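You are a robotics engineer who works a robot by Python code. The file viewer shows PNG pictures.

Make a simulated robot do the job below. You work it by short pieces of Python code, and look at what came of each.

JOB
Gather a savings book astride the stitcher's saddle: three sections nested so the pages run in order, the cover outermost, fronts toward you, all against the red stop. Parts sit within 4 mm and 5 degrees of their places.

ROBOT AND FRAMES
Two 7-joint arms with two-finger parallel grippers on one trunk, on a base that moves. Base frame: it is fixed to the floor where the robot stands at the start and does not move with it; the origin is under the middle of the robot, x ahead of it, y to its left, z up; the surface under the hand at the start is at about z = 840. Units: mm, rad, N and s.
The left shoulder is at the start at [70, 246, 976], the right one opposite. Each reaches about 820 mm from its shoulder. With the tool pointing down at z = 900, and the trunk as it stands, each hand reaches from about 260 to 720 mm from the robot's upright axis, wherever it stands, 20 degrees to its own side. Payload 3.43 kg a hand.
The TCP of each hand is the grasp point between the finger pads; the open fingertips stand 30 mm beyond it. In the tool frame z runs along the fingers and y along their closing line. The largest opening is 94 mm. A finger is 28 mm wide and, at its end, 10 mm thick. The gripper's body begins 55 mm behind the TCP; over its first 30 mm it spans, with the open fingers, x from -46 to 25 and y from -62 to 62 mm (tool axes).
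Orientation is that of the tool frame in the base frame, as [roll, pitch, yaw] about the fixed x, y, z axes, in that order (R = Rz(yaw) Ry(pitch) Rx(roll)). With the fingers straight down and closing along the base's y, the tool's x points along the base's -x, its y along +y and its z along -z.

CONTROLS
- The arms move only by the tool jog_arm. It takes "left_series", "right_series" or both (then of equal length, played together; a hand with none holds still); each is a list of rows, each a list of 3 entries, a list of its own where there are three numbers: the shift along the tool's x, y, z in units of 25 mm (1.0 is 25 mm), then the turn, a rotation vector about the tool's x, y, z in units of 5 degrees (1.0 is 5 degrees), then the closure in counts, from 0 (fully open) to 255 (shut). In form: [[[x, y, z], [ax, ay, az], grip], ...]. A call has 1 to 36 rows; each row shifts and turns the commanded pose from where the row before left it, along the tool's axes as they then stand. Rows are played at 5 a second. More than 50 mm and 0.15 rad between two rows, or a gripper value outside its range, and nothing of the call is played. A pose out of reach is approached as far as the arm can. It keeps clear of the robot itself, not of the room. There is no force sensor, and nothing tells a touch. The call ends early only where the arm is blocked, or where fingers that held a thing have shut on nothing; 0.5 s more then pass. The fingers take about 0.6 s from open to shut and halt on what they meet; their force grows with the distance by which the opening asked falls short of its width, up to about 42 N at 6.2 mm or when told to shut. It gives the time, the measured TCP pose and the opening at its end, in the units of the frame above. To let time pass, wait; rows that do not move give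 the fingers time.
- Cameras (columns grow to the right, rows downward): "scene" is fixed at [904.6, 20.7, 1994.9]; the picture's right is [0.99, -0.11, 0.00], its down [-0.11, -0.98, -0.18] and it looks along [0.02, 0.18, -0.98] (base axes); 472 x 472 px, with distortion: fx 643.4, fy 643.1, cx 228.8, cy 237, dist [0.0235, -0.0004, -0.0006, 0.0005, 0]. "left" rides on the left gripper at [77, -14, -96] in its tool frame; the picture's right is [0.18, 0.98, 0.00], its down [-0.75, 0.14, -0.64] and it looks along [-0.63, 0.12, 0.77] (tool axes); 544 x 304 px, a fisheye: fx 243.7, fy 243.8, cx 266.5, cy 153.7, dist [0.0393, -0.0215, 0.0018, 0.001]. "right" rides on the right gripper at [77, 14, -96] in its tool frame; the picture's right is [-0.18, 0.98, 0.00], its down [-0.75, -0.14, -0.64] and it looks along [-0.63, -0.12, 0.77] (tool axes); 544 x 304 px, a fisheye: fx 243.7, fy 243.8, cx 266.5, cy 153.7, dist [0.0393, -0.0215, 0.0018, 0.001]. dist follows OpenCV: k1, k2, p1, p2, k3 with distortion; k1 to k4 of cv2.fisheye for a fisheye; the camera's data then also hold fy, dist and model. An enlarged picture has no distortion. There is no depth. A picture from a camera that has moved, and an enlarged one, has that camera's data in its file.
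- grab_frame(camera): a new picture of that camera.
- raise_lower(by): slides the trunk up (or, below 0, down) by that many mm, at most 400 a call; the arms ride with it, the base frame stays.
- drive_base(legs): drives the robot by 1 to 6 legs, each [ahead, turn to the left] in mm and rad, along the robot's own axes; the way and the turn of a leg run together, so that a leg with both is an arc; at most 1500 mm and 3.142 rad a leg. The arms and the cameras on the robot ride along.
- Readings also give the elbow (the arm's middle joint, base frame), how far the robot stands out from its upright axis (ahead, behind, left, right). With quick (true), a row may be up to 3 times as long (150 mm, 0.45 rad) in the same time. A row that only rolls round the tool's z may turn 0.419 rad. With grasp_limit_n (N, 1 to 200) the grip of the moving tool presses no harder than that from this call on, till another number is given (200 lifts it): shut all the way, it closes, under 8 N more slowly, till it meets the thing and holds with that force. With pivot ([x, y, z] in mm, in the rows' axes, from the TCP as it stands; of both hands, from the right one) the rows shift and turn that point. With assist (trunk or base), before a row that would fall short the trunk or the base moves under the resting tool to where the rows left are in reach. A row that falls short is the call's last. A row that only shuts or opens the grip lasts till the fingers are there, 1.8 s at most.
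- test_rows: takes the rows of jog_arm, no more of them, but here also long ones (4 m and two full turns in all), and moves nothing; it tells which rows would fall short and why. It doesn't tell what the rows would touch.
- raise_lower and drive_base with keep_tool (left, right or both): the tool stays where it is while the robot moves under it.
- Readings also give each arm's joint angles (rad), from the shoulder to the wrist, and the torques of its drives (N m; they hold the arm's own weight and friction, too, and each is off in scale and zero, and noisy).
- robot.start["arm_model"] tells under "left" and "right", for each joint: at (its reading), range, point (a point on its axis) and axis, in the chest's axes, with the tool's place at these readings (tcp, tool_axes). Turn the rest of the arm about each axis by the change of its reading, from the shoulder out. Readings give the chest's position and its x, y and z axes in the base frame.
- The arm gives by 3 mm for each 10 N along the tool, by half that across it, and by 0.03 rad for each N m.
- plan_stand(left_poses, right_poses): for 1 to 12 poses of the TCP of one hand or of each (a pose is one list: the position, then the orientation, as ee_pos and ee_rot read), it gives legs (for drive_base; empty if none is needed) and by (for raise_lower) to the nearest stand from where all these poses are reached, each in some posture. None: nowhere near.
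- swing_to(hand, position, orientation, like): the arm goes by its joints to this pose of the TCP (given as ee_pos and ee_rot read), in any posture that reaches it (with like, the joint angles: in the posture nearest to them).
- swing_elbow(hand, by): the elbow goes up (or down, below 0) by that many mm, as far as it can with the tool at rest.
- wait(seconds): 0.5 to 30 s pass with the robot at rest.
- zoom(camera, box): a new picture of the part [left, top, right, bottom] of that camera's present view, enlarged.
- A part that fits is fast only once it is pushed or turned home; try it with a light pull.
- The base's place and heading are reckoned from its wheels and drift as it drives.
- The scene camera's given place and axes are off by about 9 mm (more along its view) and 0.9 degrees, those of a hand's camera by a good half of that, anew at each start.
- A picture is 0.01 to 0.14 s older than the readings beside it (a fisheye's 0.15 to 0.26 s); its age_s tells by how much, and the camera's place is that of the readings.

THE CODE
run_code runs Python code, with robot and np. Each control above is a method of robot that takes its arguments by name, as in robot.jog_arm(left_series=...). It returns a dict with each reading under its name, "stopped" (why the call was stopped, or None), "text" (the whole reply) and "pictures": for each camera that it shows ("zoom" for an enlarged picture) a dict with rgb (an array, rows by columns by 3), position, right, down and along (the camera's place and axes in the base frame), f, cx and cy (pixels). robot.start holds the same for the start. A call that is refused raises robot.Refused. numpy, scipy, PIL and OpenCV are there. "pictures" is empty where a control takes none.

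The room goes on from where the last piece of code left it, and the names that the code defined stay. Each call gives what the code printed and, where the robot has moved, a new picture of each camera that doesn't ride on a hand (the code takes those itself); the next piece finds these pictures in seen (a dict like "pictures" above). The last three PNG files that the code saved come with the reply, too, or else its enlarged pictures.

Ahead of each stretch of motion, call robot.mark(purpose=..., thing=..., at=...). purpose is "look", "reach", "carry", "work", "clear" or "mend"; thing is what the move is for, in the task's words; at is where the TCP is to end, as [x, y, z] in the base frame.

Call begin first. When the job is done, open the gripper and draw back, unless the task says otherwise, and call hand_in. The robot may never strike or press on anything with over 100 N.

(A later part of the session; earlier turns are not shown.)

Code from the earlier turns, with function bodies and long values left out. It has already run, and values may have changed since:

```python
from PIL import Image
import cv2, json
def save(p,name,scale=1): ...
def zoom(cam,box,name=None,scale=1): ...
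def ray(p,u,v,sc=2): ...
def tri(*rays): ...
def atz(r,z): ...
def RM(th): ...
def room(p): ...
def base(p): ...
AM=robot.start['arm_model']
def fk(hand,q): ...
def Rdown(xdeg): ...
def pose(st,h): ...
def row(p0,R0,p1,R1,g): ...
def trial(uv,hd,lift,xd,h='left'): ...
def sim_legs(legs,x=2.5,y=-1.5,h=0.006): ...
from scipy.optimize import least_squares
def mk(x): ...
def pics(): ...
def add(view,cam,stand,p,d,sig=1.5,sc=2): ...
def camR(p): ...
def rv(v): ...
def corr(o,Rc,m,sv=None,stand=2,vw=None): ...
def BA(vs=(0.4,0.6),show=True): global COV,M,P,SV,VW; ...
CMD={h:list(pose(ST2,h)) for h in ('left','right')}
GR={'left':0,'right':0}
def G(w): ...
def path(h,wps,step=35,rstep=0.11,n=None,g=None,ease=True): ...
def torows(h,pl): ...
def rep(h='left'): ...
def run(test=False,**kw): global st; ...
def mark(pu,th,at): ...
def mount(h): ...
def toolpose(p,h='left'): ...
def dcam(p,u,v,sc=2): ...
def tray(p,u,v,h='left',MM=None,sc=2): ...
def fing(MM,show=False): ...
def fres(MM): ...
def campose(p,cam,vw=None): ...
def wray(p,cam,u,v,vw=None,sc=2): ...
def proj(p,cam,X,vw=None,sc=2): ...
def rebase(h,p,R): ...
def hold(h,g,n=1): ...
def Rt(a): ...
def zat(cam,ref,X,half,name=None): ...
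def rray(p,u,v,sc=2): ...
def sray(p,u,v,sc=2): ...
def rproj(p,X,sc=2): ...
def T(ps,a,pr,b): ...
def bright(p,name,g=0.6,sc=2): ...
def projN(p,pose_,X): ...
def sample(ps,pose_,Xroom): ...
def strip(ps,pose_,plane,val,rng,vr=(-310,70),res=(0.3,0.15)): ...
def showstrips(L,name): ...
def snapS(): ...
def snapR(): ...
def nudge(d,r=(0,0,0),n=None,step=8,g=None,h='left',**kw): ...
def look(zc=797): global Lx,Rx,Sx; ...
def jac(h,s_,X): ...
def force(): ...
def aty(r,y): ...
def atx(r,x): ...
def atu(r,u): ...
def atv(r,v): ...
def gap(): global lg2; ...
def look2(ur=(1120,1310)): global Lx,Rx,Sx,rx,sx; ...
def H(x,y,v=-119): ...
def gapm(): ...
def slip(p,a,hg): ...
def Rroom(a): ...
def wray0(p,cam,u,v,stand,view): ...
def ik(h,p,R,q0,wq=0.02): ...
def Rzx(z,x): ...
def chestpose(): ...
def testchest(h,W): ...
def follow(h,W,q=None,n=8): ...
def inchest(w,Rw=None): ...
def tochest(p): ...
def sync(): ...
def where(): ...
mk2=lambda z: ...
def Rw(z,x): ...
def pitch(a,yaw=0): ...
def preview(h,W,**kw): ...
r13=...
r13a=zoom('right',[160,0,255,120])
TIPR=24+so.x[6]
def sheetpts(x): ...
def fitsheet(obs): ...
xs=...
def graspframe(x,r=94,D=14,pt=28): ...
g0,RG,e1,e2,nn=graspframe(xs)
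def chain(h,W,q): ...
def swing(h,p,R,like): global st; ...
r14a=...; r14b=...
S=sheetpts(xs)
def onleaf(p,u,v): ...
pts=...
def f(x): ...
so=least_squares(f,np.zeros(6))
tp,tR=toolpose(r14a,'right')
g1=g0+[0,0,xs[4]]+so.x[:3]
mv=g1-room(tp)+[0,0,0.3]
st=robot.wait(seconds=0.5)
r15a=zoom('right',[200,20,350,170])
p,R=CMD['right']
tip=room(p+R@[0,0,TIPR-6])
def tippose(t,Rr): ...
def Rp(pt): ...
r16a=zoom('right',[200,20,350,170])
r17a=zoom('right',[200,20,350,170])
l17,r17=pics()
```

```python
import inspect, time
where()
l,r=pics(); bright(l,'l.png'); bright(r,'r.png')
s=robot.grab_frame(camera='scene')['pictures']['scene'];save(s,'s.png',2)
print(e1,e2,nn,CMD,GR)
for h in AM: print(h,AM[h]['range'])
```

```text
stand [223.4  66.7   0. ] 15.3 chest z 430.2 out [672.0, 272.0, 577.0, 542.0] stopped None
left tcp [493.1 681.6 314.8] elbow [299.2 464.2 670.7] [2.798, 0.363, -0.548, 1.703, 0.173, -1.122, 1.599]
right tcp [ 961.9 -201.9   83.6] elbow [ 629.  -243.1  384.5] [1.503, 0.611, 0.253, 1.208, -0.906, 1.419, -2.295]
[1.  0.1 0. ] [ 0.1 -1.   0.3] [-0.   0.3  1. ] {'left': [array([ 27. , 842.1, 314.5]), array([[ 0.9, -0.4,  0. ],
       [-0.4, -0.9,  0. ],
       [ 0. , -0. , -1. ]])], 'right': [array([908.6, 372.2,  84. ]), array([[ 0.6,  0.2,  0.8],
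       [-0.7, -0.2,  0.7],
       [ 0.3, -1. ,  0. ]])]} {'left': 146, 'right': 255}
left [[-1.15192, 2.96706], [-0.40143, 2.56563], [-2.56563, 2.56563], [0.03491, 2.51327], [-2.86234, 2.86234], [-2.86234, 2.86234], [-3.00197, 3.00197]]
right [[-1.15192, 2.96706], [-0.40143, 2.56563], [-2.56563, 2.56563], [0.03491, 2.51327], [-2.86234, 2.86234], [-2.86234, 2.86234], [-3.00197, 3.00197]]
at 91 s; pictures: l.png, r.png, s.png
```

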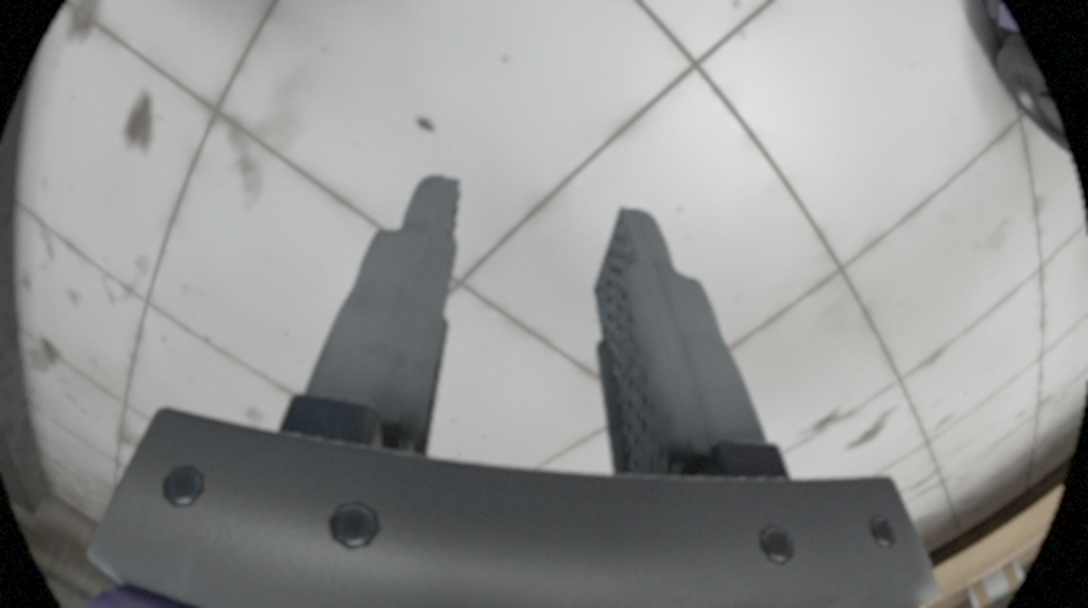

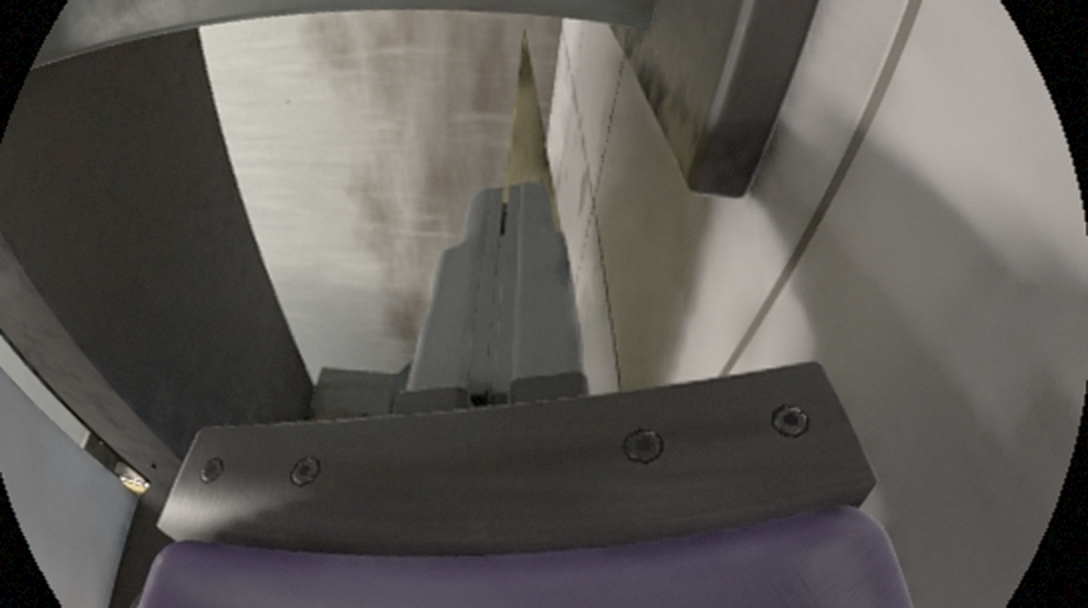

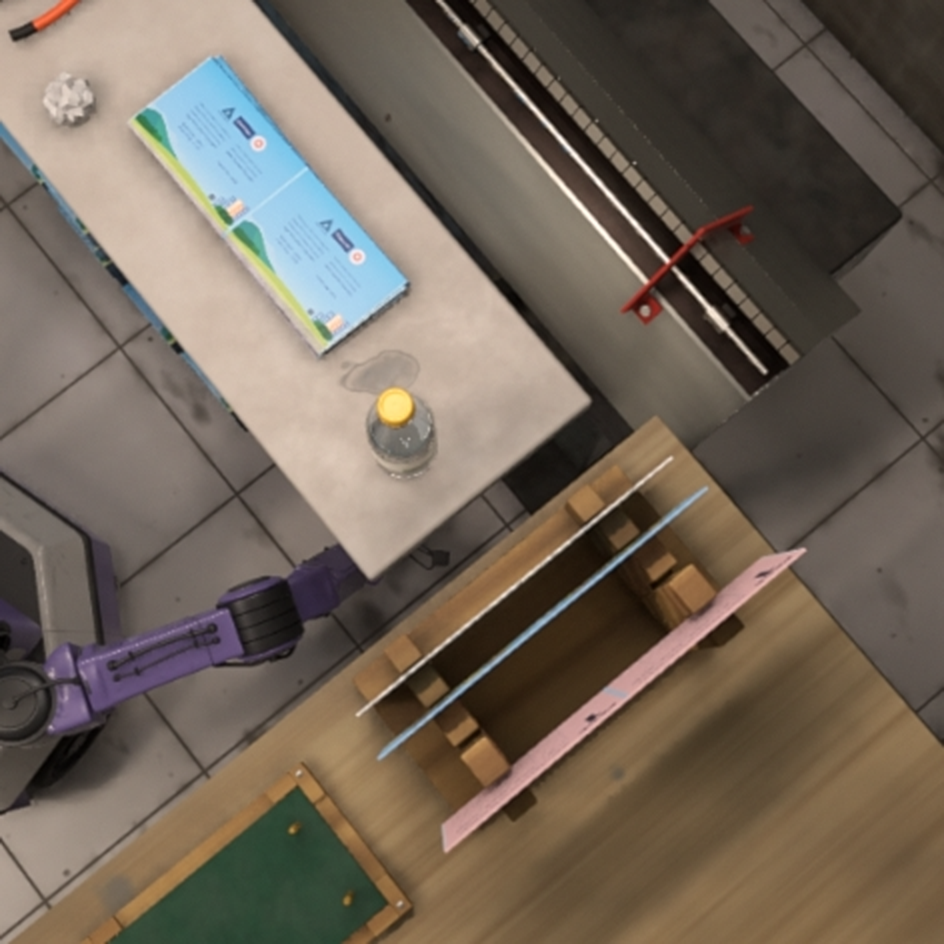

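```python
np.set_printoptions(precision=2,suppress=True)
print(room(CMD['right'][1][:,0]),room(CMD['right'][1][:,1]),room(CMD['right'][1][:,2]))
for h in ['left','right']:
    pts=fk(h,np.array(st[h+'_joint angles']))[2];tcp=fk(h,np.array(st[h+'_joint angles']))[0]
    print(h,[p.round(0).tolist() for p in pts],tcp.round(0))
    print([round(np.linalg.norm(pts[i+1]-pts[i])) for i in range(6)],round(np.linalg.norm(tcp-pts[5])))
print(AM['left'])
R0=CMD['right'][1]
R1=RM(np.radians(-3))@R0
preview('right',[(base([955,-202,190]),R1),(base([800,-190,270]),R1)],step=30)
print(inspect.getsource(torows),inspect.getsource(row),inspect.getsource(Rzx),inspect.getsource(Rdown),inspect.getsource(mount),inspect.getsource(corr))
```

```text
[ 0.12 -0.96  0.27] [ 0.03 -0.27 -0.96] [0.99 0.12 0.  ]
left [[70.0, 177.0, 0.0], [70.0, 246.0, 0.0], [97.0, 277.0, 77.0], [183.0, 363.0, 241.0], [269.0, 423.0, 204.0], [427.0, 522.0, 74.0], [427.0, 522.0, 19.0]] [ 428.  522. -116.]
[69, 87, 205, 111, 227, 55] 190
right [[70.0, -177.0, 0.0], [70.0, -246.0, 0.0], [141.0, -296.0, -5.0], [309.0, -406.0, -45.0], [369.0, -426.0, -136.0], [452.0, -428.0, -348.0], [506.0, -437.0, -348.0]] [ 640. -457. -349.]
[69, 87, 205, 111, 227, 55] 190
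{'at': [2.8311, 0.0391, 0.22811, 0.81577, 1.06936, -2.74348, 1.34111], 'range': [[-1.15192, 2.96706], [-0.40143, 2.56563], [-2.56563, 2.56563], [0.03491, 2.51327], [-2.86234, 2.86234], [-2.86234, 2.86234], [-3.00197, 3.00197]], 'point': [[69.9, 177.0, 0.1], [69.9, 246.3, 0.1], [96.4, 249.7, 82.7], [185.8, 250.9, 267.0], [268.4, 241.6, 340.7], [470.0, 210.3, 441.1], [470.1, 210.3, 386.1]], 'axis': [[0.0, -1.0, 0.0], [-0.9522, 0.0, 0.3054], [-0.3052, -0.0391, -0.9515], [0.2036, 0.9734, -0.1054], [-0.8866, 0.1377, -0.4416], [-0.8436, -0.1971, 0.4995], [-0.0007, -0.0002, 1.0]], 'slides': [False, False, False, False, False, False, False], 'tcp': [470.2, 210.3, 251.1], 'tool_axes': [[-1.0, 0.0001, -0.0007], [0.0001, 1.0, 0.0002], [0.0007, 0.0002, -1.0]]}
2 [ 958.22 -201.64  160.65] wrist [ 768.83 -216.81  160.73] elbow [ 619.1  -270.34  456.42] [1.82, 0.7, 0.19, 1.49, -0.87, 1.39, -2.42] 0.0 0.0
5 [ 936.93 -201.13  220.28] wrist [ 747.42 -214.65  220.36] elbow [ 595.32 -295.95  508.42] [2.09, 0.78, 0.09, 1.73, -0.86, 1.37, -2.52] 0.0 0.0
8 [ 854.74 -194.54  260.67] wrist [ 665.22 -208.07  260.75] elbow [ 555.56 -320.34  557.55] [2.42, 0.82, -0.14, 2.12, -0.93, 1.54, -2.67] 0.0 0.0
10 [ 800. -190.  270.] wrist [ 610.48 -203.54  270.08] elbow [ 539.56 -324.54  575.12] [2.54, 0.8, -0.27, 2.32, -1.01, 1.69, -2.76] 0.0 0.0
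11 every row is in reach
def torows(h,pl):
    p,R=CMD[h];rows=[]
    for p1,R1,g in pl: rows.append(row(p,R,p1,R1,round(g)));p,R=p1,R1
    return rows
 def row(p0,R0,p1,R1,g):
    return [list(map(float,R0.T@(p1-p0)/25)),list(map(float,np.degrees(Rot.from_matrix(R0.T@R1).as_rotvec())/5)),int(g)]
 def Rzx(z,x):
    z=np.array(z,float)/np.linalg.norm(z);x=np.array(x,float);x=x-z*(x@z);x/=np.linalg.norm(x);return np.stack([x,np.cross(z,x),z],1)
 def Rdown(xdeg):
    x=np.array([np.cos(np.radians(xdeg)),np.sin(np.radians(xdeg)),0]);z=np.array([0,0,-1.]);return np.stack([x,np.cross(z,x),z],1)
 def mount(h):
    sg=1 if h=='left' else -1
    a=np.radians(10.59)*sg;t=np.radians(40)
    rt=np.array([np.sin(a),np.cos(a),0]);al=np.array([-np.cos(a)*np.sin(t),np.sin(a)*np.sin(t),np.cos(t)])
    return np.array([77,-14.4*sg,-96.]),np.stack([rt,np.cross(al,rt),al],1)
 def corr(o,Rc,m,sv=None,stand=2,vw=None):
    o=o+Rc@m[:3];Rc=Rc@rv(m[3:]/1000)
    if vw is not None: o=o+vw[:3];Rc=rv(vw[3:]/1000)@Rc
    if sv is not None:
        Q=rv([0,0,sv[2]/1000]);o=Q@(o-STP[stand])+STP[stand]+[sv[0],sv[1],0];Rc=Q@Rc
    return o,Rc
at 91 s; pictures: scene
```

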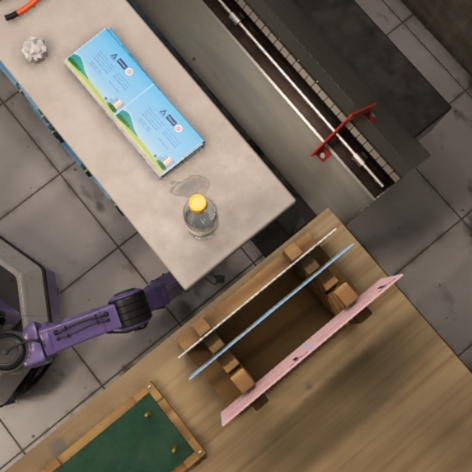

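```python
for uv in [(200,30),(250,220),(310,380),(35,72),(0,240),(170,490),(0,340),(150,490),(640,25),(300,15),(620,40),(690,190),(745,195),(815,5)]:
    o,d=wray(r,'right',*uv);o=room(o);d=room(d);print(uv,d,'az',round(np.degrees(np.arctan2(d[1],d[0]))),'el',round(np.degrees(np.arcsin(d[2]))),'at z560',(o+d*(560-o[2])/d[2]).round(0) if d[2]>0 else (o+d*(0-o[2])/d[2]).round(0))
print(o)
def pano(p,cam,az,el,name,f=420,W=1100,Hh=800,g=0.55):
    z=base(pitch(-el,az));x=np.cross(z,[0,0,1.]);x/=np.linalg.norm(x);y=np.cross(z,x)
    uu,vv=np.meshgrid(np.arange(W)-W/2,np.arange(Hh)-Hh/2);D=uu[...,None]*x+vv[...,None]*y+f*z
    o,Rc=campose(p,cam);X=D@Rc;th=np.arctan2(np.hypot(X[...,0],X[...,1]),X[...,2]);k=p['dist'];td=th*(1+k[0]*th**2+k[1]*th**4+k[2]*th**6+k[3]*th**8);rr=np.hypot(X[...,0],X[...,1])+1e-9
    im=cv2.remap(p['rgb'],(p['cx']+p['f']*td*X[...,0]/rr).astype(np.float32),(p['cy']+p['f']*td*X[...,1]/rr).astype(np.float32),cv2.INTER_CUBIC)
    Image.fromarray((255*(im/255.)**g).astype(np.uint8)).save(name)
pano(r,'right',45,15,'p.png',f=300,W=800,Hh=900)
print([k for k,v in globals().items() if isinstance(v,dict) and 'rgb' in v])
```

```text
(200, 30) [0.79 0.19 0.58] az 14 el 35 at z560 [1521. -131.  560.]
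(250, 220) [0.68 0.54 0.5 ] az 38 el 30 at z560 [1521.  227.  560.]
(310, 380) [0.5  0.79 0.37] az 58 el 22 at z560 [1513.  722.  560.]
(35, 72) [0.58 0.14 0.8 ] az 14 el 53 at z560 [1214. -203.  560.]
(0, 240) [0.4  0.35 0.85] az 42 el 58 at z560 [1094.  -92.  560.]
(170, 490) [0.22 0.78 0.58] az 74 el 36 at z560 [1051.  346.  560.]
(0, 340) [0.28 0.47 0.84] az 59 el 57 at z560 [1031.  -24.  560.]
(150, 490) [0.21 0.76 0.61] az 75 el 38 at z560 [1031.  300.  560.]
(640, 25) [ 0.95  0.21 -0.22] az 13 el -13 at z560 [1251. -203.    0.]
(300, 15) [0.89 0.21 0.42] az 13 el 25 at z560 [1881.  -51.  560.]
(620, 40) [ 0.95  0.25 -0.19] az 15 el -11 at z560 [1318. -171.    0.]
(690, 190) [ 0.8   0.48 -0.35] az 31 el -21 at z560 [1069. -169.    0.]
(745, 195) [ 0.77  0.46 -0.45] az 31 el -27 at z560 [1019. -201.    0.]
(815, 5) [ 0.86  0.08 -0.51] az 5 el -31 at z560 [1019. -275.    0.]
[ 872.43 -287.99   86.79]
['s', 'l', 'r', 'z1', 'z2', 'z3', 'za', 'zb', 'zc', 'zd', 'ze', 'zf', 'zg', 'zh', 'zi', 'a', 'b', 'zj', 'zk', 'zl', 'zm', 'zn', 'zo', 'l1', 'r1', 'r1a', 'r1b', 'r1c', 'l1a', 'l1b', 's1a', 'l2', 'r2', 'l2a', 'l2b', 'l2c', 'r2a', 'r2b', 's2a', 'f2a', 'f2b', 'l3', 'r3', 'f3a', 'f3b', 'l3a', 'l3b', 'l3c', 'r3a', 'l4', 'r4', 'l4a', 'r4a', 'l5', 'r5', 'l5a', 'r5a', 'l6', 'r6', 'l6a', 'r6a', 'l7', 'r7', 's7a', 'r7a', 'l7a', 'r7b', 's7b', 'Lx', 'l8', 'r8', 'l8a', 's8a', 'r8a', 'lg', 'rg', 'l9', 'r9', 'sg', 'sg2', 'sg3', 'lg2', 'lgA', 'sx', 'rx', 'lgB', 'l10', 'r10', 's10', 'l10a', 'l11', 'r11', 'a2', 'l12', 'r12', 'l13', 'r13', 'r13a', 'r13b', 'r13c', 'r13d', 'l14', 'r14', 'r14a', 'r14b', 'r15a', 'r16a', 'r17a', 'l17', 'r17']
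at 91 s; pictures: p.png
```

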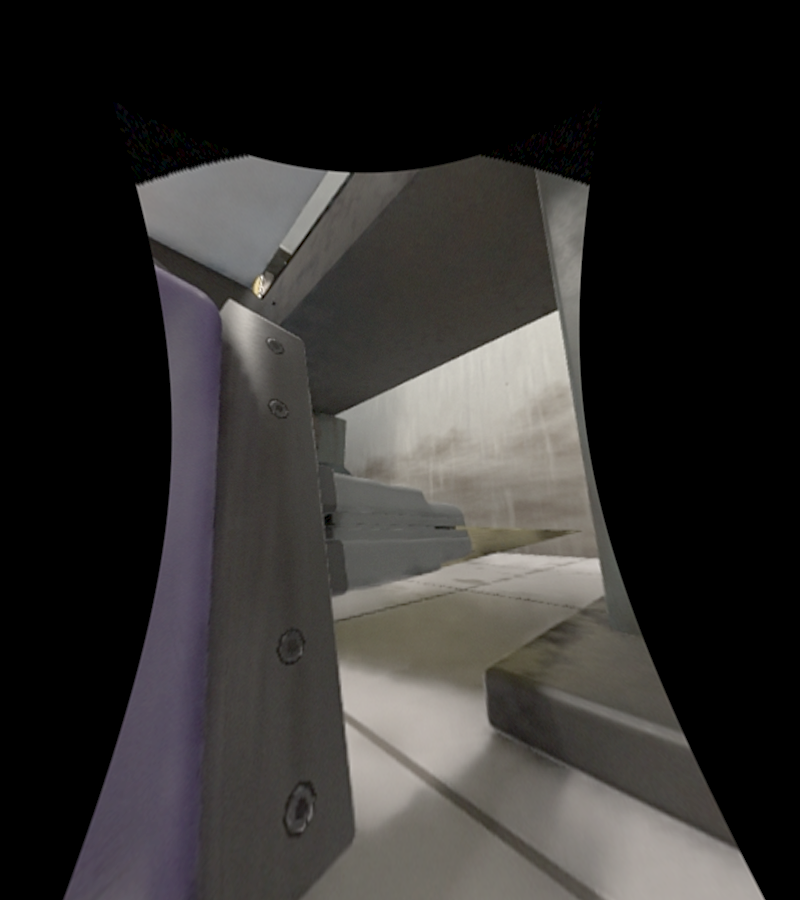

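```python
mark('mend','yellow section (pages 33-64), fallen to the floor',CMD['right'][0]+[0,0,190])
st=robot.raise_lower(by=190);sync();where()
l18,r18=pics();bright(r18,'r.png');pano(r18,'right',45,-5,'p.png',f=300,W=800,Hh=900)
print(st['right_width'])
```

```text
stand [223.42  66.7    0.  ] 15.3 chest z 619.3 out [673.0, 272.0, 577.0, 541.0] stopped None
left tcp [493.74 681.7  504.7 ] elbow [298.09 462.14 862.1 ] [2.798, 0.363, -0.546, 1.702, 0.173, -1.126, 1.6]
right tcp [ 960.97 -201.35  272.7 ] elbow [ 628.41 -241.24  573.4 ] [1.501, 0.616, 0.264, 1.208, -0.913, 1.417, -2.3]
0.0
at 94 s; pictures: scene, l.png, r.png, p.png
```

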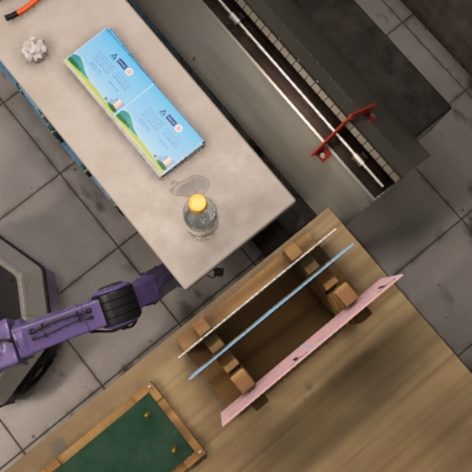

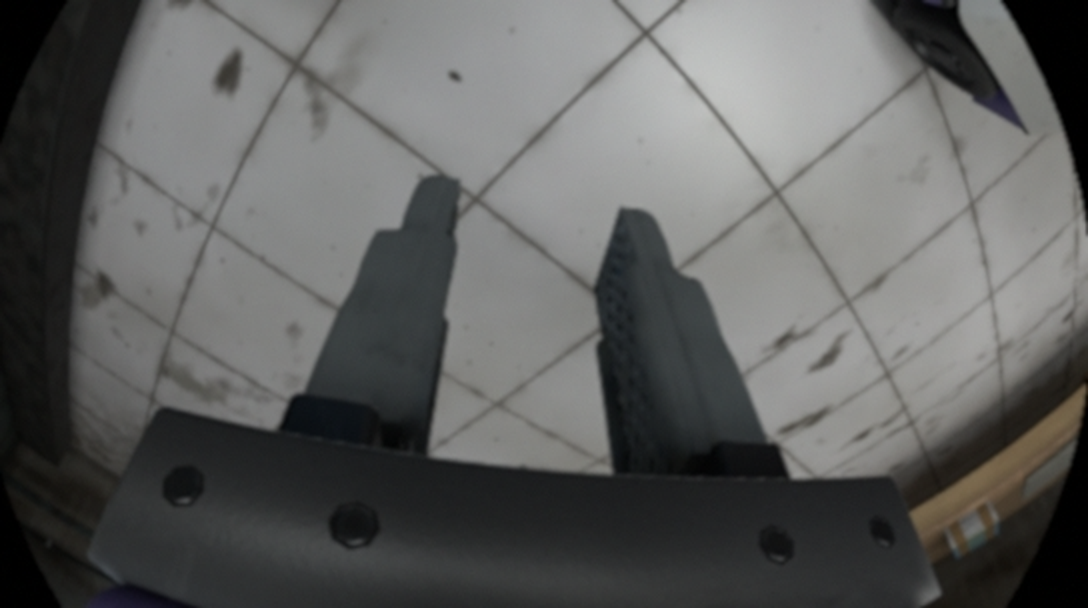

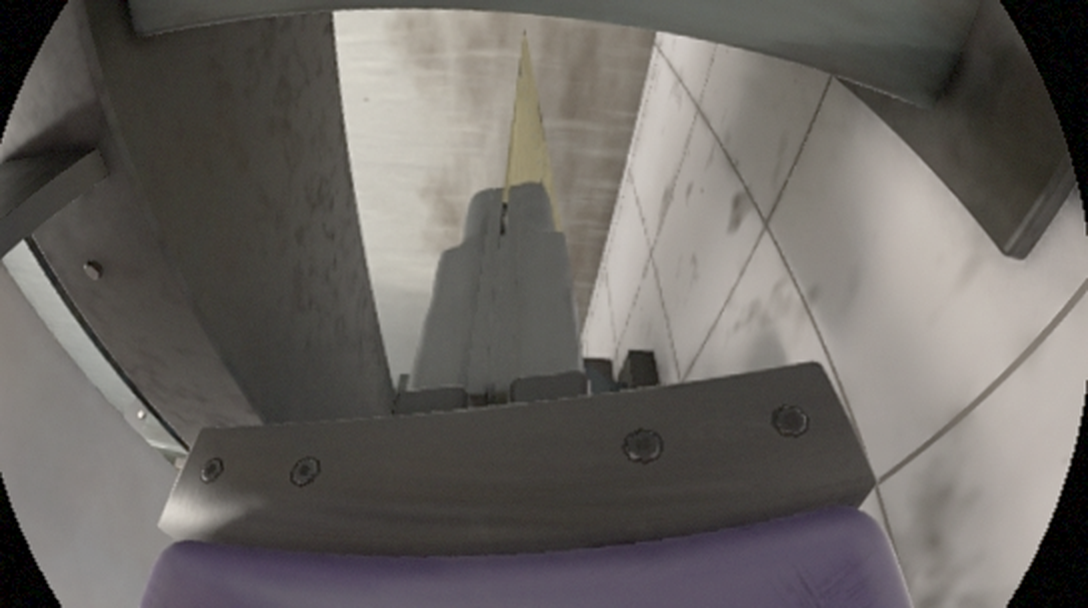

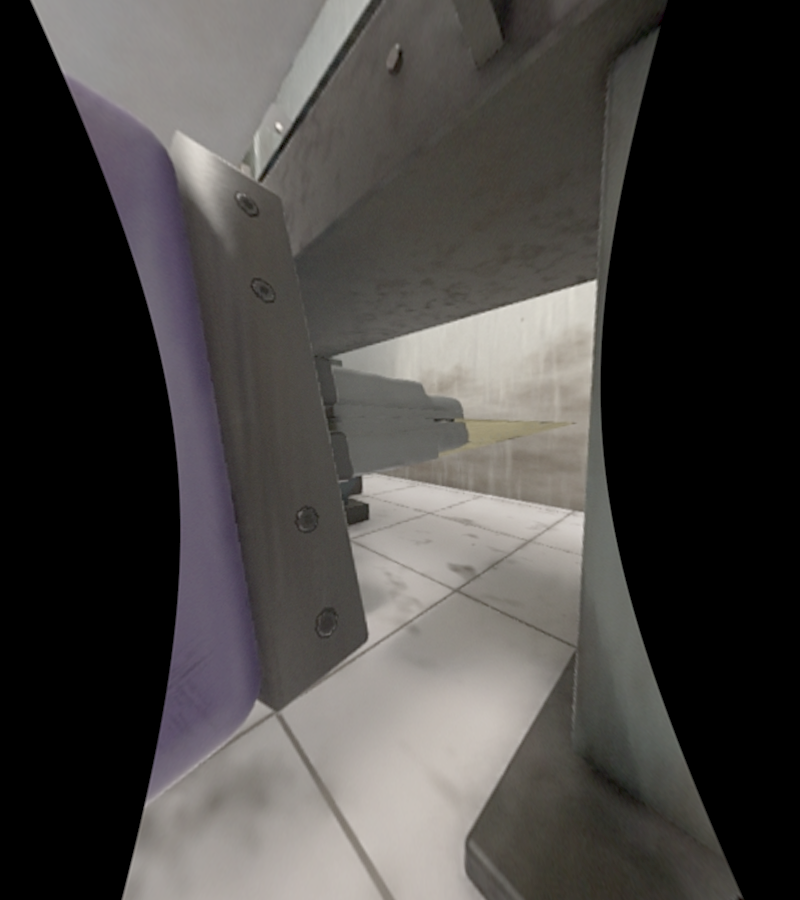

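```python
np.set_printoptions(precision=1,suppress=True)
def HO(pr,psi,phi,sg):
    a,b=np.radians(psi),np.radians(phi);z=np.array([np.cos(a),np.sin(a),0]);f=np.array([-np.sin(a)*np.cos(b),np.cos(a)*np.cos(b),np.sin(b)])
    pr=np.array(pr,float);return (pr,Rzx(z,-f)),(pr+173*z+207*f,Rzx(-f,sg*z))
def RL(psi,phi,sg): return HO([0,0,0],psi,phi,sg)[1][1]
for psi,phi,pr in [(20,25,(440,-170,-190)),(35,20,(430,-170,-190))]:
  for sg in (1,-1):
    print('=====',psi,phi,sg)
    (p1,R1),(p2,R2)=HO(pr,psi,phi,sg)
    if sg==1:
        W=[((560,-350,-210),HO(pr,-3,0,1)[0][1]),(p1,R1)]
        follow('right',W);print(testchest('right',W))
    W=[(p2-80*R2[:,2],R2),(p2,R2),((450,330,-60),RL(0,70,sg)),((400,480,-60),RL(-34,110,sg)),((400,520,-120),RL(-34,145,sg)),((400,525,-200),RL(-34,180,sg)),((391,512,-355),RL(-34,180,sg))]
    follow('left',W);print(testchest('left',W))
```

```text
===== 20 25 1
(560, -350, -210) [2.14, 0.83, 0.12, 2.04, -1.03, 1.56, -2.48] 0.0 0.0 elbow [ 252.7 -457.5   81.8]
[ 440. -170. -190.] [2.03, 0.83, 0.27, 2.45, -1.31, 1.69, -2.4] 0.0 0.0 elbow [ 263.  -454.3   64.3]
every row is in reach
[513.6 133.6 -68.7] [2.71, 0.38, 0.05, 2.0, 1.4, -0.96, 2.7] 0.0 0.0 elbow [208.6 353.5 232.4]
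[ 538.4   65.5 -102.5] [2.52, 0.3, 0.24, 1.91, 1.54, -0.82, 2.56] 0.0 0.0 elbow [256.5 324.3 209.3]
(450, 330, -60) [2.85, 0.03, -0.4, 1.85, 0.84, -1.41, 2.94] 0.0 0.0 elbow [178.4 267.6 269.3]
(400, 480, -60) [2.95, -0.14, -0.65, 2.1, 0.36, -0.75, 2.04] 0.0 0.0 elbow [148.9 224.2 279.3]
(400, 520, -120) [2.69, -0.22, -0.63, 2.4, 0.16, 0.43, 1.83] 0.0 0.0 elbow [215.8 200.3 247.7]
(400, 525, -200) [1.9, -0.33, -0.56, 2.25, 0.47, 1.42, 1.76] 0.0 0.0 elbow [342.4 168.3  65.9]
(391, 512, -355) [1.43, -0.22, -0.47, 1.83, 0.64, 1.58, 1.64] 0.0 0.0 elbow [348.8 196.1 -66. ]
every row is in reach
===== 20 25 -1
[513.6 133.6 -68.7] [2.7, 0.49, 0.11, 2.0, 1.25, -0.86, -0.41] 0.0 0.0 elbow [205.5 380.4 219.9]
[ 538.4   65.5 -102.5] [2.48, 0.41, 0.31, 1.91, 1.38, -0.71, -0.56] 0.0 0.0 elbow [257.1 352.4 196. ]
(450, 330, -60) [2.88, 0.11, -0.35, 1.85, 0.73, -1.38, -0.14] 0.0 0.0 elbow [169.8 288.7 270.1]
(400, 480, -60) [2.95, -0.14, -0.65, 2.1, 0.36, -0.75, -1.1] 0.0 0.0 elbow [148.9 224.2 279.3]
(400, 520, -120) [2.69, -0.22, -0.63, 2.4, 0.16, 0.42, -1.32] 0.0 0.0 elbow [215.8 200.3 247.7]
(400, 525, -200) [1.9, -0.33, -0.56, 2.25, 0.47, 1.42, -1.39] 0.0 0.0 elbow [342.4 168.3  65.9]
(391, 512, -355) [1.43, -0.22, -0.47, 1.83, 0.64, 1.58, -1.5] 0.0 0.0 elbow [348.8 196.1 -65.9]
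every row is in reach
===== 35 20 1
(560, -350, -210) [2.14, 0.83, 0.12, 2.04, -1.03, 1.56, -2.48] 0.0 0.0 elbow [ 252.7 -457.5   81.8]
[ 430. -170. -190.] [2.2, 0.83, 0.06, 2.41, -1.53, 1.45, -2.16] 0.0 0.0 elbow [ 245.7 -459.4   91.8]
every row is in reach
[417.  150.1 -91.8] [2.94, 0.34, -0.17, 2.49, 1.93, -1.0, 2.2] 1.7 0.031 elbow [153.2 347.1 260.1]
[ 460.1   88.6 -119.2] [2.69, 0.27, 0.11, 2.37, 2.27, -0.94, 1.99] 0.0 0.0 elbow [218.5 320.9 239. ]
(450, 330, -60) [2.78, -0.11, -0.51, 1.85, 1.04, -1.5, 2.85] 0.0 0.0 elbow [196.  228.5 261.8]
(400, 480, -60) [2.87, -0.23, -0.72, 2.1, 0.57, -0.78, 1.88] 0.0 0.0 elbow [168.2 198.9 269.9]
(400, 520, -120) [2.75, -0.14, -0.59, 2.4, 0.31, 0.46, 1.59] 0.0 0.0 elbow [202.6 223.3 258.1]
(400, 525, -200) [1.97, -0.21, -0.49, 2.25, 0.38, 1.54, 1.63] 0.0 0.0 elbow [343.9 199.7  86.4]
(391, 512, -355) [1.48, -0.12, -0.39, 1.83, 0.52, 1.68, 1.55] 0.0 0.0 elbow [354.8 222.3 -54.4]
every row is in reach
===== 35 20 -1
[417.  150.1 -91.8] [2.87, -0.01, -0.21, 2.49, 2.19, -1.37, -0.75] 1.8 0.031 elbow [175.  251.  271.4]
[ 460.1   88.6 -119.2] [2.71, -0.07, 0.02, 2.37, 2.45, -1.26, -0.88] 0.0 0.0 elbow [216.9 225.9 250.4]
(450, 330, -60) [2.67, -0.28, -0.65, 1.85, 1.29, -1.65, -0.37] 0.0 0.0 elbow [219.2 184.7 242.2]
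(400, 480, -60) [2.72, -0.37, -0.85, 2.1, 0.91, -0.89, -1.46] 0.0 0.0 elbow [200.9 161.4 245.7]
(400, 520, -120) [2.84, 0.01, -0.55, 2.4, 0.48, 0.55, -1.89] 0.0 0.0 elbow [178.9 263.8 269.4]
(400, 525, -200) [2.05, -0.04, -0.42, 2.25, 0.23, 1.69, -1.69] 0.0 0.0 elbow [339.5 246.1 109.7]
(391, 512, -355) [1.53, 0.02, -0.29, 1.83, 0.34, 1.83, -1.73] 0.0 0.0 elbow [357.6 260.7 -40.9]
left hand would fall short: row 1 (row 1: joint 1, 4 at its end (1 is at the shoulder); short by 53.0 mm and 0.227 rad; another posture of the arm reaches the last pose; with assist the robot looks for a place from which the rows are in reach)
at 94 s; pictures: scene
```

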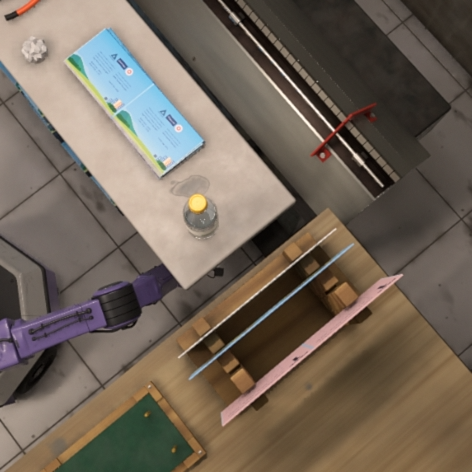

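```python
(p1,R1),(p2,R2)=HO((450,-175,-215),18,25,1)
pR,RRh=inchest(p1,R1);pL,RLh=inchest(p2,R2)
Rm=inchest(p1,HO(p1,-9,15,1)[0][1])[1]
WR=[(base([880,-200,350]),Rm),(pR,RRh)]
WL=[(pL-85*RLh[:,2],RLh)]
preview('right',WR,step=26,rstep=0.08);n=len(path('right',WR,step=26,rstep=0.08))
preview('left',WL,n=n)
plR=path('right',WR,n=n);plL=path('left',WL,n=n,g=G(50))
for (p,R,g),(pl_,Rl_,_) in zip(plR,plL):
    print([room(p+R@np.array(c)).round().astype(int).tolist() for c in [(16,0,333),(-94,0,333),(-207,0,333),(-207,0,12)]],'Lcam',room(pl_+Rl_@[77,-14,-96]).round(),'L in sheet frame',(R.T@(pl_-p)).round())
```

```text
2 [ 934.7 -212.1  303.8] wrist [ 745.9 -233.3  300.6] elbow [ 617.1 -277.2  607.5] [1.65, 0.73, 0.25, 1.43, -1.0, 1.49, -2.19] 0.0 0.0
5 [ 899.4 -209.6  336.2] wrist [ 710.5 -229.5  332.2] elbow [ 598.3 -310.9  637.9] [1.81, 0.86, 0.22, 1.67, -1.08, 1.54, -2.11] 0.0 0.0
8 [ 865.5 -189.3  358.4] wrist [ 677.  -212.7  362.8] elbow [ 580.6 -331.7  661.6] [1.98, 0.94, 0.15, 1.88, -1.08, 1.53, -2.13] 0.0 0.0
11 [ 825.2 -152.1  377.1] wrist [ 639.4 -190.5  388. ] elbow [ 567.2 -343.3  678.1] [2.11, 0.97, 0.09, 2.08, -1.12, 1.52, -2.17] 0.0 0.0
14 [778.1 -98.  392.3] wrist [ 599.  -160.3  403.7] elbow [ 565.7 -343.4  683.1] [2.14, 0.97, 0.09, 2.24, -1.19, 1.56, -2.23] 0.0 0.0
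17 [726.8 -26.6 402.1] wrist [ 559.8 -117.2  407.3] elbow [ 585.5 -322.3  671.9] [2.01, 0.9, 0.23, 2.35, -1.29, 1.66, -2.34] 0.0 0.0
19 [701.2  14.1 404.3] wrist [542.4 -90.3 404.4] elbow [ 602.5 -299.6  659.9] [1.9, 0.82, 0.34, 2.37, -1.34, 1.73, -2.41] 0.0 0.0
20 every row is in reach
2 [520.6 636.1 507.7] wrist [523.8 666.7 695.2] elbow [315.8 459.3 857.8] [2.75, 0.34, -0.48, 1.67, 0.36, -1.3, 1.84] 0.0 0.0
5 [553.4 580.4 511.3] wrist [553.7 647.  689.3] elbow [329.  458.5 852.7] [2.71, 0.33, -0.39, 1.64, 0.57, -1.45, 2.14] 0.0 0.0
8 [586.2 524.6 515. ] wrist [575.3 623.3 677. ] elbow [336.7 460.4 848. ] [2.68, 0.34, -0.3, 1.65, 0.76, -1.5, 2.39] 0.0 0.0
11 [619.  468.8 518.6] wrist [589.7 592.6 659.7] elbow [341.4 462.4 844.3] [2.66, 0.35, -0.21, 1.7, 0.92, -1.45, 2.59] 0.0 0.0
14 [651.8 413.  522.3] wrist [598.6 552.8 639.4] elbow [345.7 463.4 841.3] [2.64, 0.36, -0.11, 1.77, 1.08, -1.31, 2.7] 0.0 0.0
17 [684.7 357.2 525.9] wrist [604.  502.5 618.1] elbow [352.1 464.8 836.8] [2.61, 0.37, 0.02, 1.86, 1.27, -1.1, 2.72] 0.0 0.0
19 [700.5 330.3 527.7] wrist [606.1 474.2 608.1] elbow [356.8 466.4 832.8] [2.59, 0.38, 0.09, 1.9, 1.39, -0.98, 2.69] 0.0 0.0
20 every row is in reach
[[1289, -179, 283], [1276, -73, 258], [1263, 36, 233], [944, -3, 232]] Lcam [553. 620. 603.] L in sheet frame [-851. -432. -347.]
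[[1278, -186, 297], [1266, -78, 283], [1253, 34, 268], [934, -4, 265]] Lcam [569. 612. 606.] L in sheet frame [-872. -334. -330.]
[[1267, -191, 311], [1255, -81, 307], [1242, 31, 303], [923, -5, 297]] Lcam [585. 605. 609.] L in sheet frame [-881. -239. -313.]
[[1255, -193, 323], [1243, -84, 329], [1231, 28, 335], [912, -6, 328]] Lcam [599. 598. 611.] L in sheet frame [-877. -151. -294.]
[[1243, -193, 333], [1231, -84, 348], [1219, 27, 363], [900, -7, 355]] Lcam [612. 591. 612.] L in sheet frame [-863.  -75. -276.]
[[1231, -190, 341], [1220, -83, 362], [1207, 27, 385], [888, -6, 378]] Lcam [625. 584. 612.] L in sheet frame [-841.  -15. -257.]
[[1220, -184, 345], [1208, -78, 372], [1196, 31, 399], [877, -3, 395]] Lcam [637. 577. 612.] L in sheet frame [-813.   27. -237.]
[[1209, -175, 346], [1197, -70, 375], [1185, 38, 405], [866, 2, 407]] Lcam [647. 570. 611.] L in sheet frame [-784.   51. -217.]
[[1196, -162, 346], [1184, -58, 378], [1171, 50, 410], [853, 10, 418]] Lcam [657. 563. 609.] L in sheet frame [-754.   67. -191.]
[[1183, -145, 348], [1169, -41, 381], [1155, 66, 416], [838, 19, 428]] Lcam [666. 556. 606.] L in sheet frame [-723.   80. -159.]
[[1168, -123, 350], [1152, -20, 385], [1136, 85, 422], [820, 30, 438]] Lcam [674. 548. 603.] L in sheet frame [-691.   89. -122.]
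[[1152, -98, 353], [1133, 4, 390], [1114, 108, 429], [800, 43, 448]] Lcam [682. 539. 599.] L in sheet frame [-656.   94.  -82.]
[[1135, -69, 357], [1112, 31, 396], [1089, 134, 437], [778, 56, 457]] Lcam [688. 530. 594.] L in sheet frame [-618.   95.  -40.]
[[1116, -37, 361], [1089, 62, 403], [1062, 163, 445], [755, 72, 465]] Lcam [694. 520. 589.] L in sheet frame [-578.   91.    2.]
[[1095, -2, 367], [1064, 95, 410], [1033, 194, 454], [730, 88, 473]] Lcam [699. 510. 584.] L in sheet frame [-533.   83.   42.]
[[1074, 36, 373], [1038, 131, 417], [1001, 227, 463], [704, 106, 480]] Lcam [703. 498. 578.] L in sheet frame [-485.   70.   80.]
[[1050, 77, 379], [1009, 168, 425], [967, 262, 471], [677, 125, 485]] Lcam [707. 486. 572.] L in sheet frame [-433.   54.  114.]
[[1026, 120, 387], [979, 208, 433], [931, 299, 480], [649, 146, 489]] Lcam [710. 472. 565.] L in sheet frame [-378.   34.  143.]
[[1000, 164, 394], [947, 249, 441], [894, 336, 488], [621, 167, 491]] Lcam [713. 457. 559.] L in sheet frame [-319.   11.  165.]
[[987, 185, 398], [933, 268, 444], [877, 354, 492], [608, 178, 492]] Lcam [714. 450. 556.] L in sheet frame [-292.   -0.  173.]
at 94 s; pictures: scene
```

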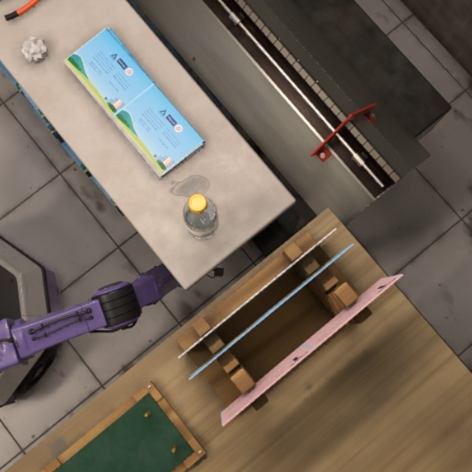

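```python
for nm in ['l12','r12','l13','r13','l14','r14']:
    p=globals()[nm];print(nm,room(p['position']),room(p['along']))
ims=[Image.fromarray((255*(globals()[nm]['rgb']/255.)**0.55).astype(np.uint8)).resize((816,456),Image.LANCZOS) for nm in ['l12','r12','l13','r13','l14','r14']]
o=Image.new('RGB',(1632,1368))
for i,im in enumerate(ims): o.paste(im,((i%2)*816,(i//2)*456))
o.save('o.png')
```

```text
l12 [ 547.4  625.1 1133.5] [-0.4  0.5 -0.8]
r12 [ 521.4  109.  1356.4] [-0.1  0.6 -0.8]
l13 [546.9 624.3 410.6] [-0.4  0.5 -0.8]
r13 [ 719.4 -237.   351.9] [ 0.4  0.6 -0.7]
l14 [546.9 624.3 410.5] [-0.4  0.5 -0.8]
r14 [ 850.8 -285.6  103.3] [ 0.7  0.6 -0.4]
at 94 s; pictures: o.png
```

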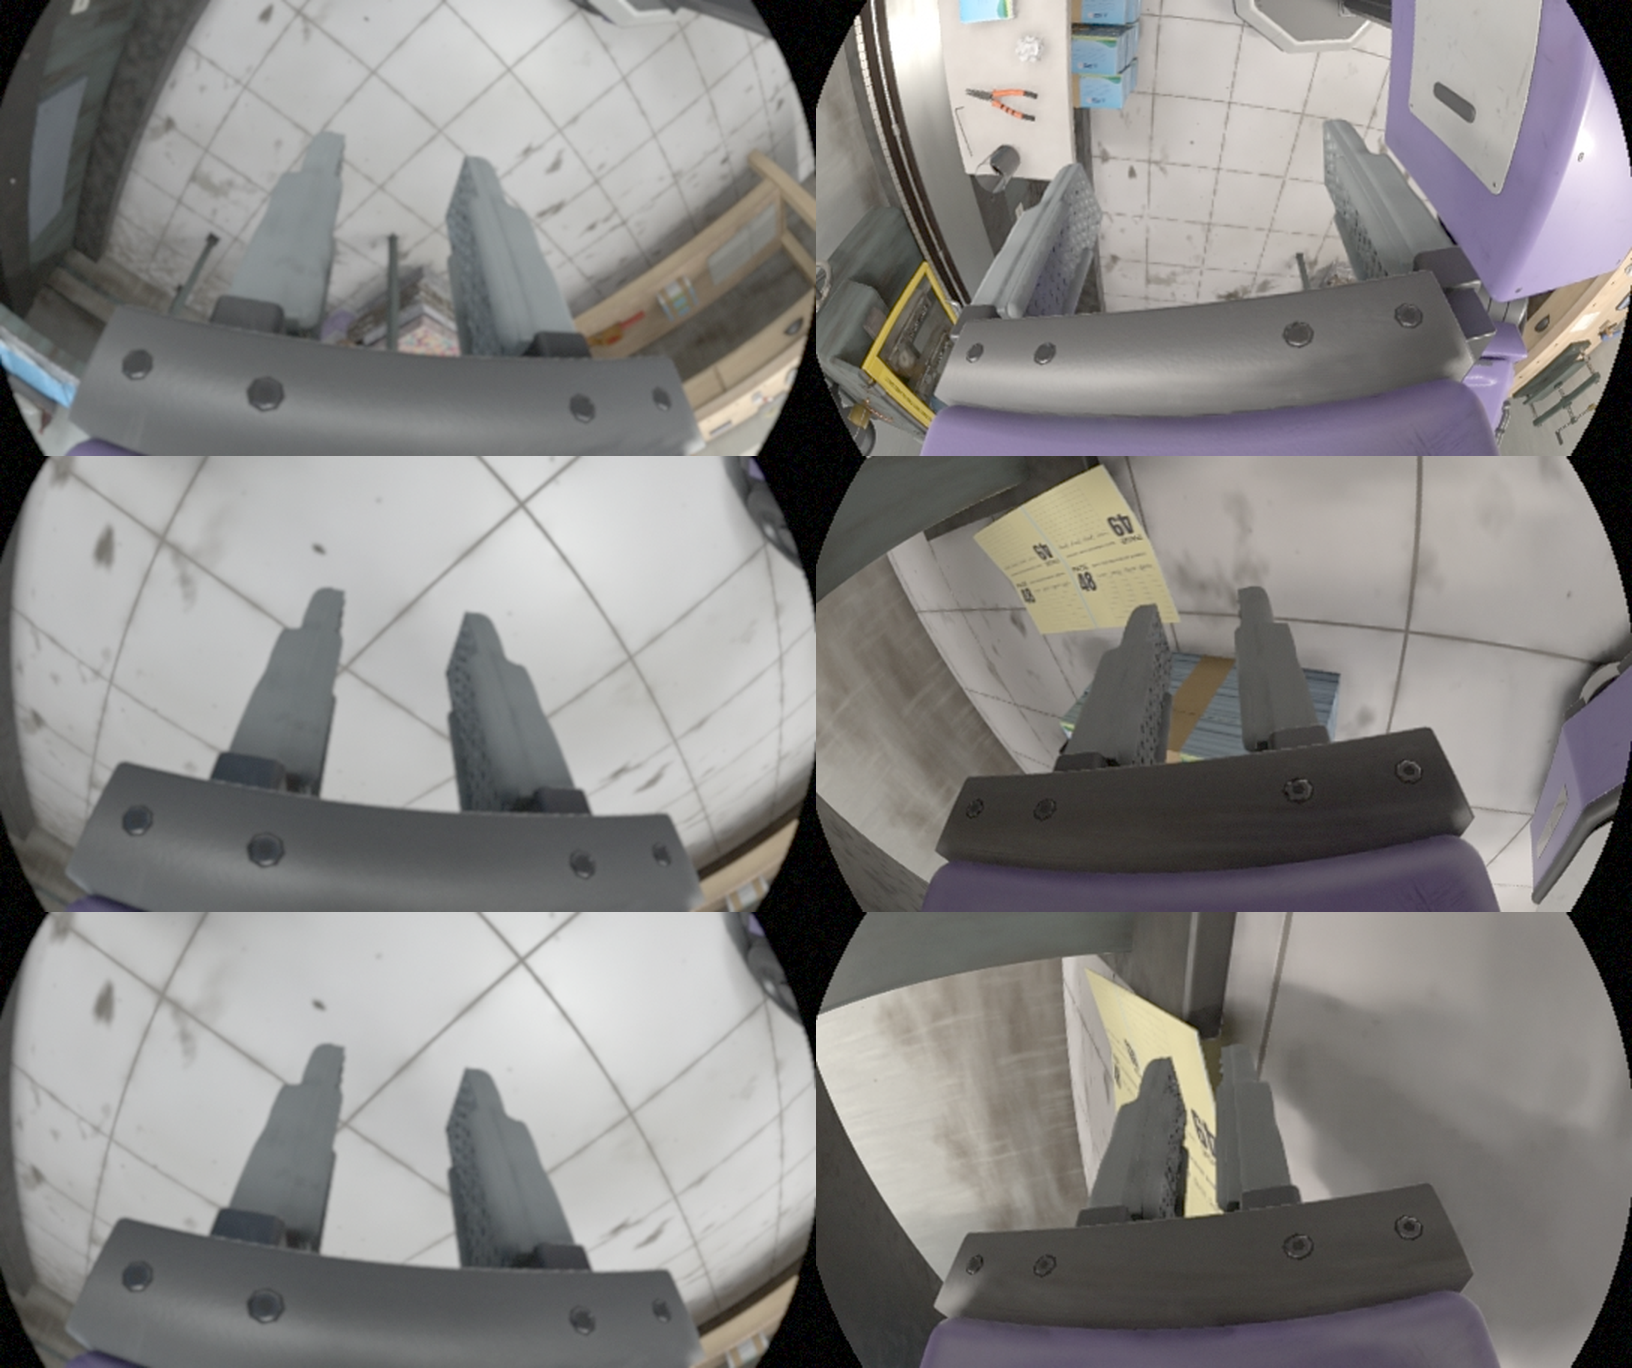

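```python
Rm2=inchest(p1,HO(p1,0,23,1)[0][1])[1]
WR=[(base([930,-185,345]),Rm),(base([850,-60,400]),Rm2),(pR,RRh)]
preview('right',WR,step=28,rstep=0.085);n=len(path('right',WR,step=28,rstep=0.085))
plR=path('right',WR,step=28,rstep=0.085);plL=path('left',WL,n=n,g=G(56))
for (p,R,g),(pl_,Rl_,_) in zip(plR,plL):
    print([room(p+R@np.array(c)).round().astype(int).tolist() for c in [(16,0,333),(-94,0,333),(-207,0,333),(-207,0,12),(-46,62,-55)]],'L in sheet frame',(R.T@(pl_-p)).round())
print(atv(wray(r13,'right',512,399),50),room(atz(wray(r13,'right',698,290),0)))
```

```text
2 [ 954.6 -200.5  300.7] wrist [ 765.8 -221.8  298.7] elbow [ 621.8 -265.3  598.8] [1.6, 0.69, 0.29, 1.34, -0.95, 1.42, -2.14] 0.0 0.0
5 [ 938.3 -190.6  332.8] wrist [ 749.4 -211.   331.1] elbow [ 611.4 -289.2  627. ] [1.74, 0.78, 0.3, 1.53, -0.97, 1.43, -2.03] 0.0 0.0
8 [ 914.1 -158.9  365.1] wrist [ 725.8 -184.2  366.9] elbow [ 600.2 -305.1  653.8] [1.88, 0.84, 0.3, 1.73, -0.96, 1.43, -2.06] 0.0 0.0
11 [872.1 -82.2 395.3] wrist [ 686.9 -124.6  395.6] elbow [ 602.  -297.   670.9] [1.95, 0.81, 0.35, 1.94, -0.96, 1.52, -2.17] 0.0 0.0
14 [812.  -35.  402.1] wrist [632.8 -98.4 402.3] elbow [ 603.  -294.3  673.3] [1.96, 0.8, 0.36, 2.12, -1.06, 1.63, -2.26] 0.0 0.0
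17 [741.    1.5 404. ] wrist [573.7 -88.7 404. ] elbow [ 604.5 -293.4  668.3] [1.94, 0.8, 0.35, 2.29, -1.23, 1.72, -2.35] 0.0 0.0
19 [701.2  14.1 404.3] wrist [542.4 -90.2 404.4] elbow [ 604.7 -294.9  663.1] [1.91, 0.8, 0.33, 2.37, -1.33, 1.75, -2.41] 0.0 0.0
20 every row is in reach
[[1293, -177, 282], [1280, -70, 258], [1267, 39, 233], [948, 0, 232], [902, -178, 207]] L in sheet frame [-851. -428. -352.]
[[1291, -179, 294], [1278, -70, 281], [1265, 41, 267], [946, 4, 265], [900, -170, 222]] L in sheet frame [-870. -325. -344.]
[[1287, -179, 305], [1275, -70, 302], [1262, 42, 300], [943, 7, 296], [896, -162, 237]] L in sheet frame [-875. -229. -335.]
[[1283, -178, 315], [1271, -68, 322], [1258, 44, 330], [939, 9, 326], [891, -154, 252]] L in sheet frame [-868. -143. -324.]
[[1277, -175, 324], [1265, -66, 340], [1253, 45, 356], [934, 10, 352], [885, -146, 267]] L in sheet frame [-851.  -70. -312.]
[[1271, -170, 332], [1259, -63, 355], [1247, 47, 378], [928, 12, 375], [878, -139, 281]] L in sheet frame [-828.  -11. -298.]
[[1264, -165, 340], [1253, -59, 367], [1241, 49, 396], [921, 14, 395], [870, -132, 294]] L in sheet frame [-801.   32. -283.]
[[1256, -154, 347], [1244, -49, 378], [1232, 58, 410], [913, 21, 412], [862, -122, 307]] L in sheet frame [-770.   63. -264.]
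[[1246, -130, 357], [1233, -26, 392], [1219, 80, 427], [900, 38, 430], [851, -104, 321]] L in sheet frame [-731.   85. -236.]
[[1233, -96, 369], [1217, 6, 406], [1201, 111, 444], [884, 60, 446], [838, -80, 334]] L in sheet frame [-687.   99. -201.]
[[1218, -59, 380], [1199, 42, 419], [1179, 145, 460], [864, 85, 461], [822, -54, 346]] L in sheet frame [-641.  107. -163.]
[[1200, -22, 389], [1177, 77, 430], [1154, 179, 472], [841, 108, 473], [804, -30, 355]] L in sheet frame [-596.  108. -124.]
[[1179, 9, 394], [1153, 107, 436], [1126, 207, 480], [816, 125, 480], [783, -13, 360]] L in sheet frame [-556.  104.  -84.]
[[1156, 35, 394], [1126, 131, 438], [1096, 230, 484], [789, 136, 484], [761, -1, 363]] L in sheet frame [-521.   96.  -43.]
[[1131, 62, 395], [1097, 157, 440], [1063, 254, 486], [760, 147, 487], [738, 10, 364]] L in sheet frame [-483.   85.   -2.]
[[1104, 90, 396], [1066, 183, 442], [1027, 278, 489], [730, 157, 489], [713, 20, 366]] L in sheet frame [-444.   71.   39.]
[[1074, 119, 397], [1031, 209, 443], [988, 302, 491], [697, 166, 491], [688, 29, 367]] L in sheet frame [-403.   54.   80.]
[[1041, 147, 398], [994, 234, 444], [945, 324, 492], [663, 172, 492], [660, 35, 367]] L in sheet frame [-360.   34.  119.]
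[[1005, 173, 398], [953, 258, 444], [899, 345, 492], [626, 176, 492], [632, 40, 368]] L in sheet frame [-314.   11.  157.]
[[987, 185, 398], [933, 268, 444], [877, 354, 492], [608, 178, 492], [618, 41, 368]] L in sheet frame [-292.   -0.  173.]
[871.3  50.  162. ] [757.6  53.7   0. ]
at 94 s; pictures: scene
```

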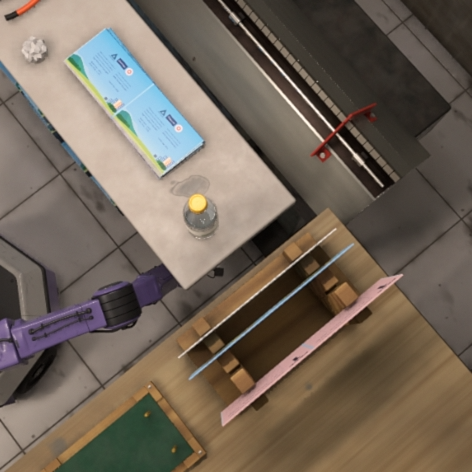

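```python
a_=wray(r,'right',250,220);b_=wray(r18,'right',350,200)
oa,da,ob,db=[room(x) for x in (*a_,*b_)]
t=np.linalg.solve(np.array([[da[0],-db[0]],[da[2],-db[2]]]),(ob-oa)[[0,2]]);zu=(oa+t[0]*da);print('underside far edge',zu)
assert zu[2]>530
mark('mend','yellow section: bring it out from under the machine and offer its front leaf to the left hand',pR)
ok=run(right=plR,left=plL);where()
st=robot.wait(seconds=0.5)
l19,r19=pics();bright(l19,'l.png');bright(r19,'r.png')
```

```text
underside far edge [1471.   186.6  523.2]
Traceback (most recent call last):
  File "code85", line 4, in <module>
    assert zu[2]>530
           ^^^^^^^^^
AssertionError
at 94 s; pictures: none, as the robot has not moved
```

```python
Rm=inchest(p1,HO(p1,-9,9,1)[0][1])[1];Rm2=inchest(p1,HO(p1,0,13,1)[0][1])[1]
WR=[(base([930,-187,345]),Rm),(base([850,-60,388]),Rm2),(pR,RRh)]
plR=path('right',WR,step=28,rstep=0.085);plL=path('left',WL,n=len(plR),g=G(56))
cs=np.array([room(p+R@np.array((-207,0,333))) for p,R,g in plR]);print(cs.round())
assert cs[cs[:,0]>1030][:,2].max()<465
mark('mend','yellow section: bring it out from under the machine and offer its front leaf to the left hand',pR)
ok=run(right=plR,left=plL);where()
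st=robot.wait(seconds=0.5)
l19,r19=pics();bright(l19,'l.png');bright(r19,'r.png')
```

```text
[[1266.   38.  234.]
 [1264.   40.  273.]
 [1259.   42.  308.]
 [1254.   45.  339.]
 [1247.   48.  362.]
 [1239.   53.  377.]
 [1228.   66.  387.]
 [1214.   91.  398.]
 [1195.  125.  408.]
 [1173.  161.  418.]
 [1147.  195.  427.]
 [1119.  222.  434.]
 [1088.  244.  442.]
 [1056.  267.  450.]
 [1020.  289.  459.]
 [ 982.  311.  468.]
 [ 941.  330.  477.]
 [ 897.  347.  487.]
 [ 877.  354.  492.]]
left t 99.6 room [698.7 330.9 526.6] err [-1.8  0.7 -1.1] rot err mrad [ 1.9  2.4 -2.2] w 55.9 q [2.581, 0.384, 0.099, 1.902, 1.382, -0.981, 2.686] chest z 621.6
right t 99.6 room [701.6  14.  407.7] err [ 0.5 -0.1  3.4] rot err mrad [ 3.1  0.1 -6.1] w 0.0 q [1.937, 0.787, 0.304, 2.381, -1.335, 1.777, -2.41] chest z 621.6
stand [223.4  66.7   0. ] 15.3 chest z 621.6 out [599.0, 272.0, 418.0, 522.0] stopped None
left tcp [698.7 330.9 526.6] elbow [356.6 470.7 833.9] [2.581, 0.384, 0.099, 1.902, 1.382, -0.981, 2.686]
right tcp [701.6  14.  407.7] elbow [ 606.1 -290.   669.5] [1.937, 0.787, 0.304, 2.381, -1.335, 1.777, -2.41]
at 100 s; pictures: scene, l.png, r.png
```

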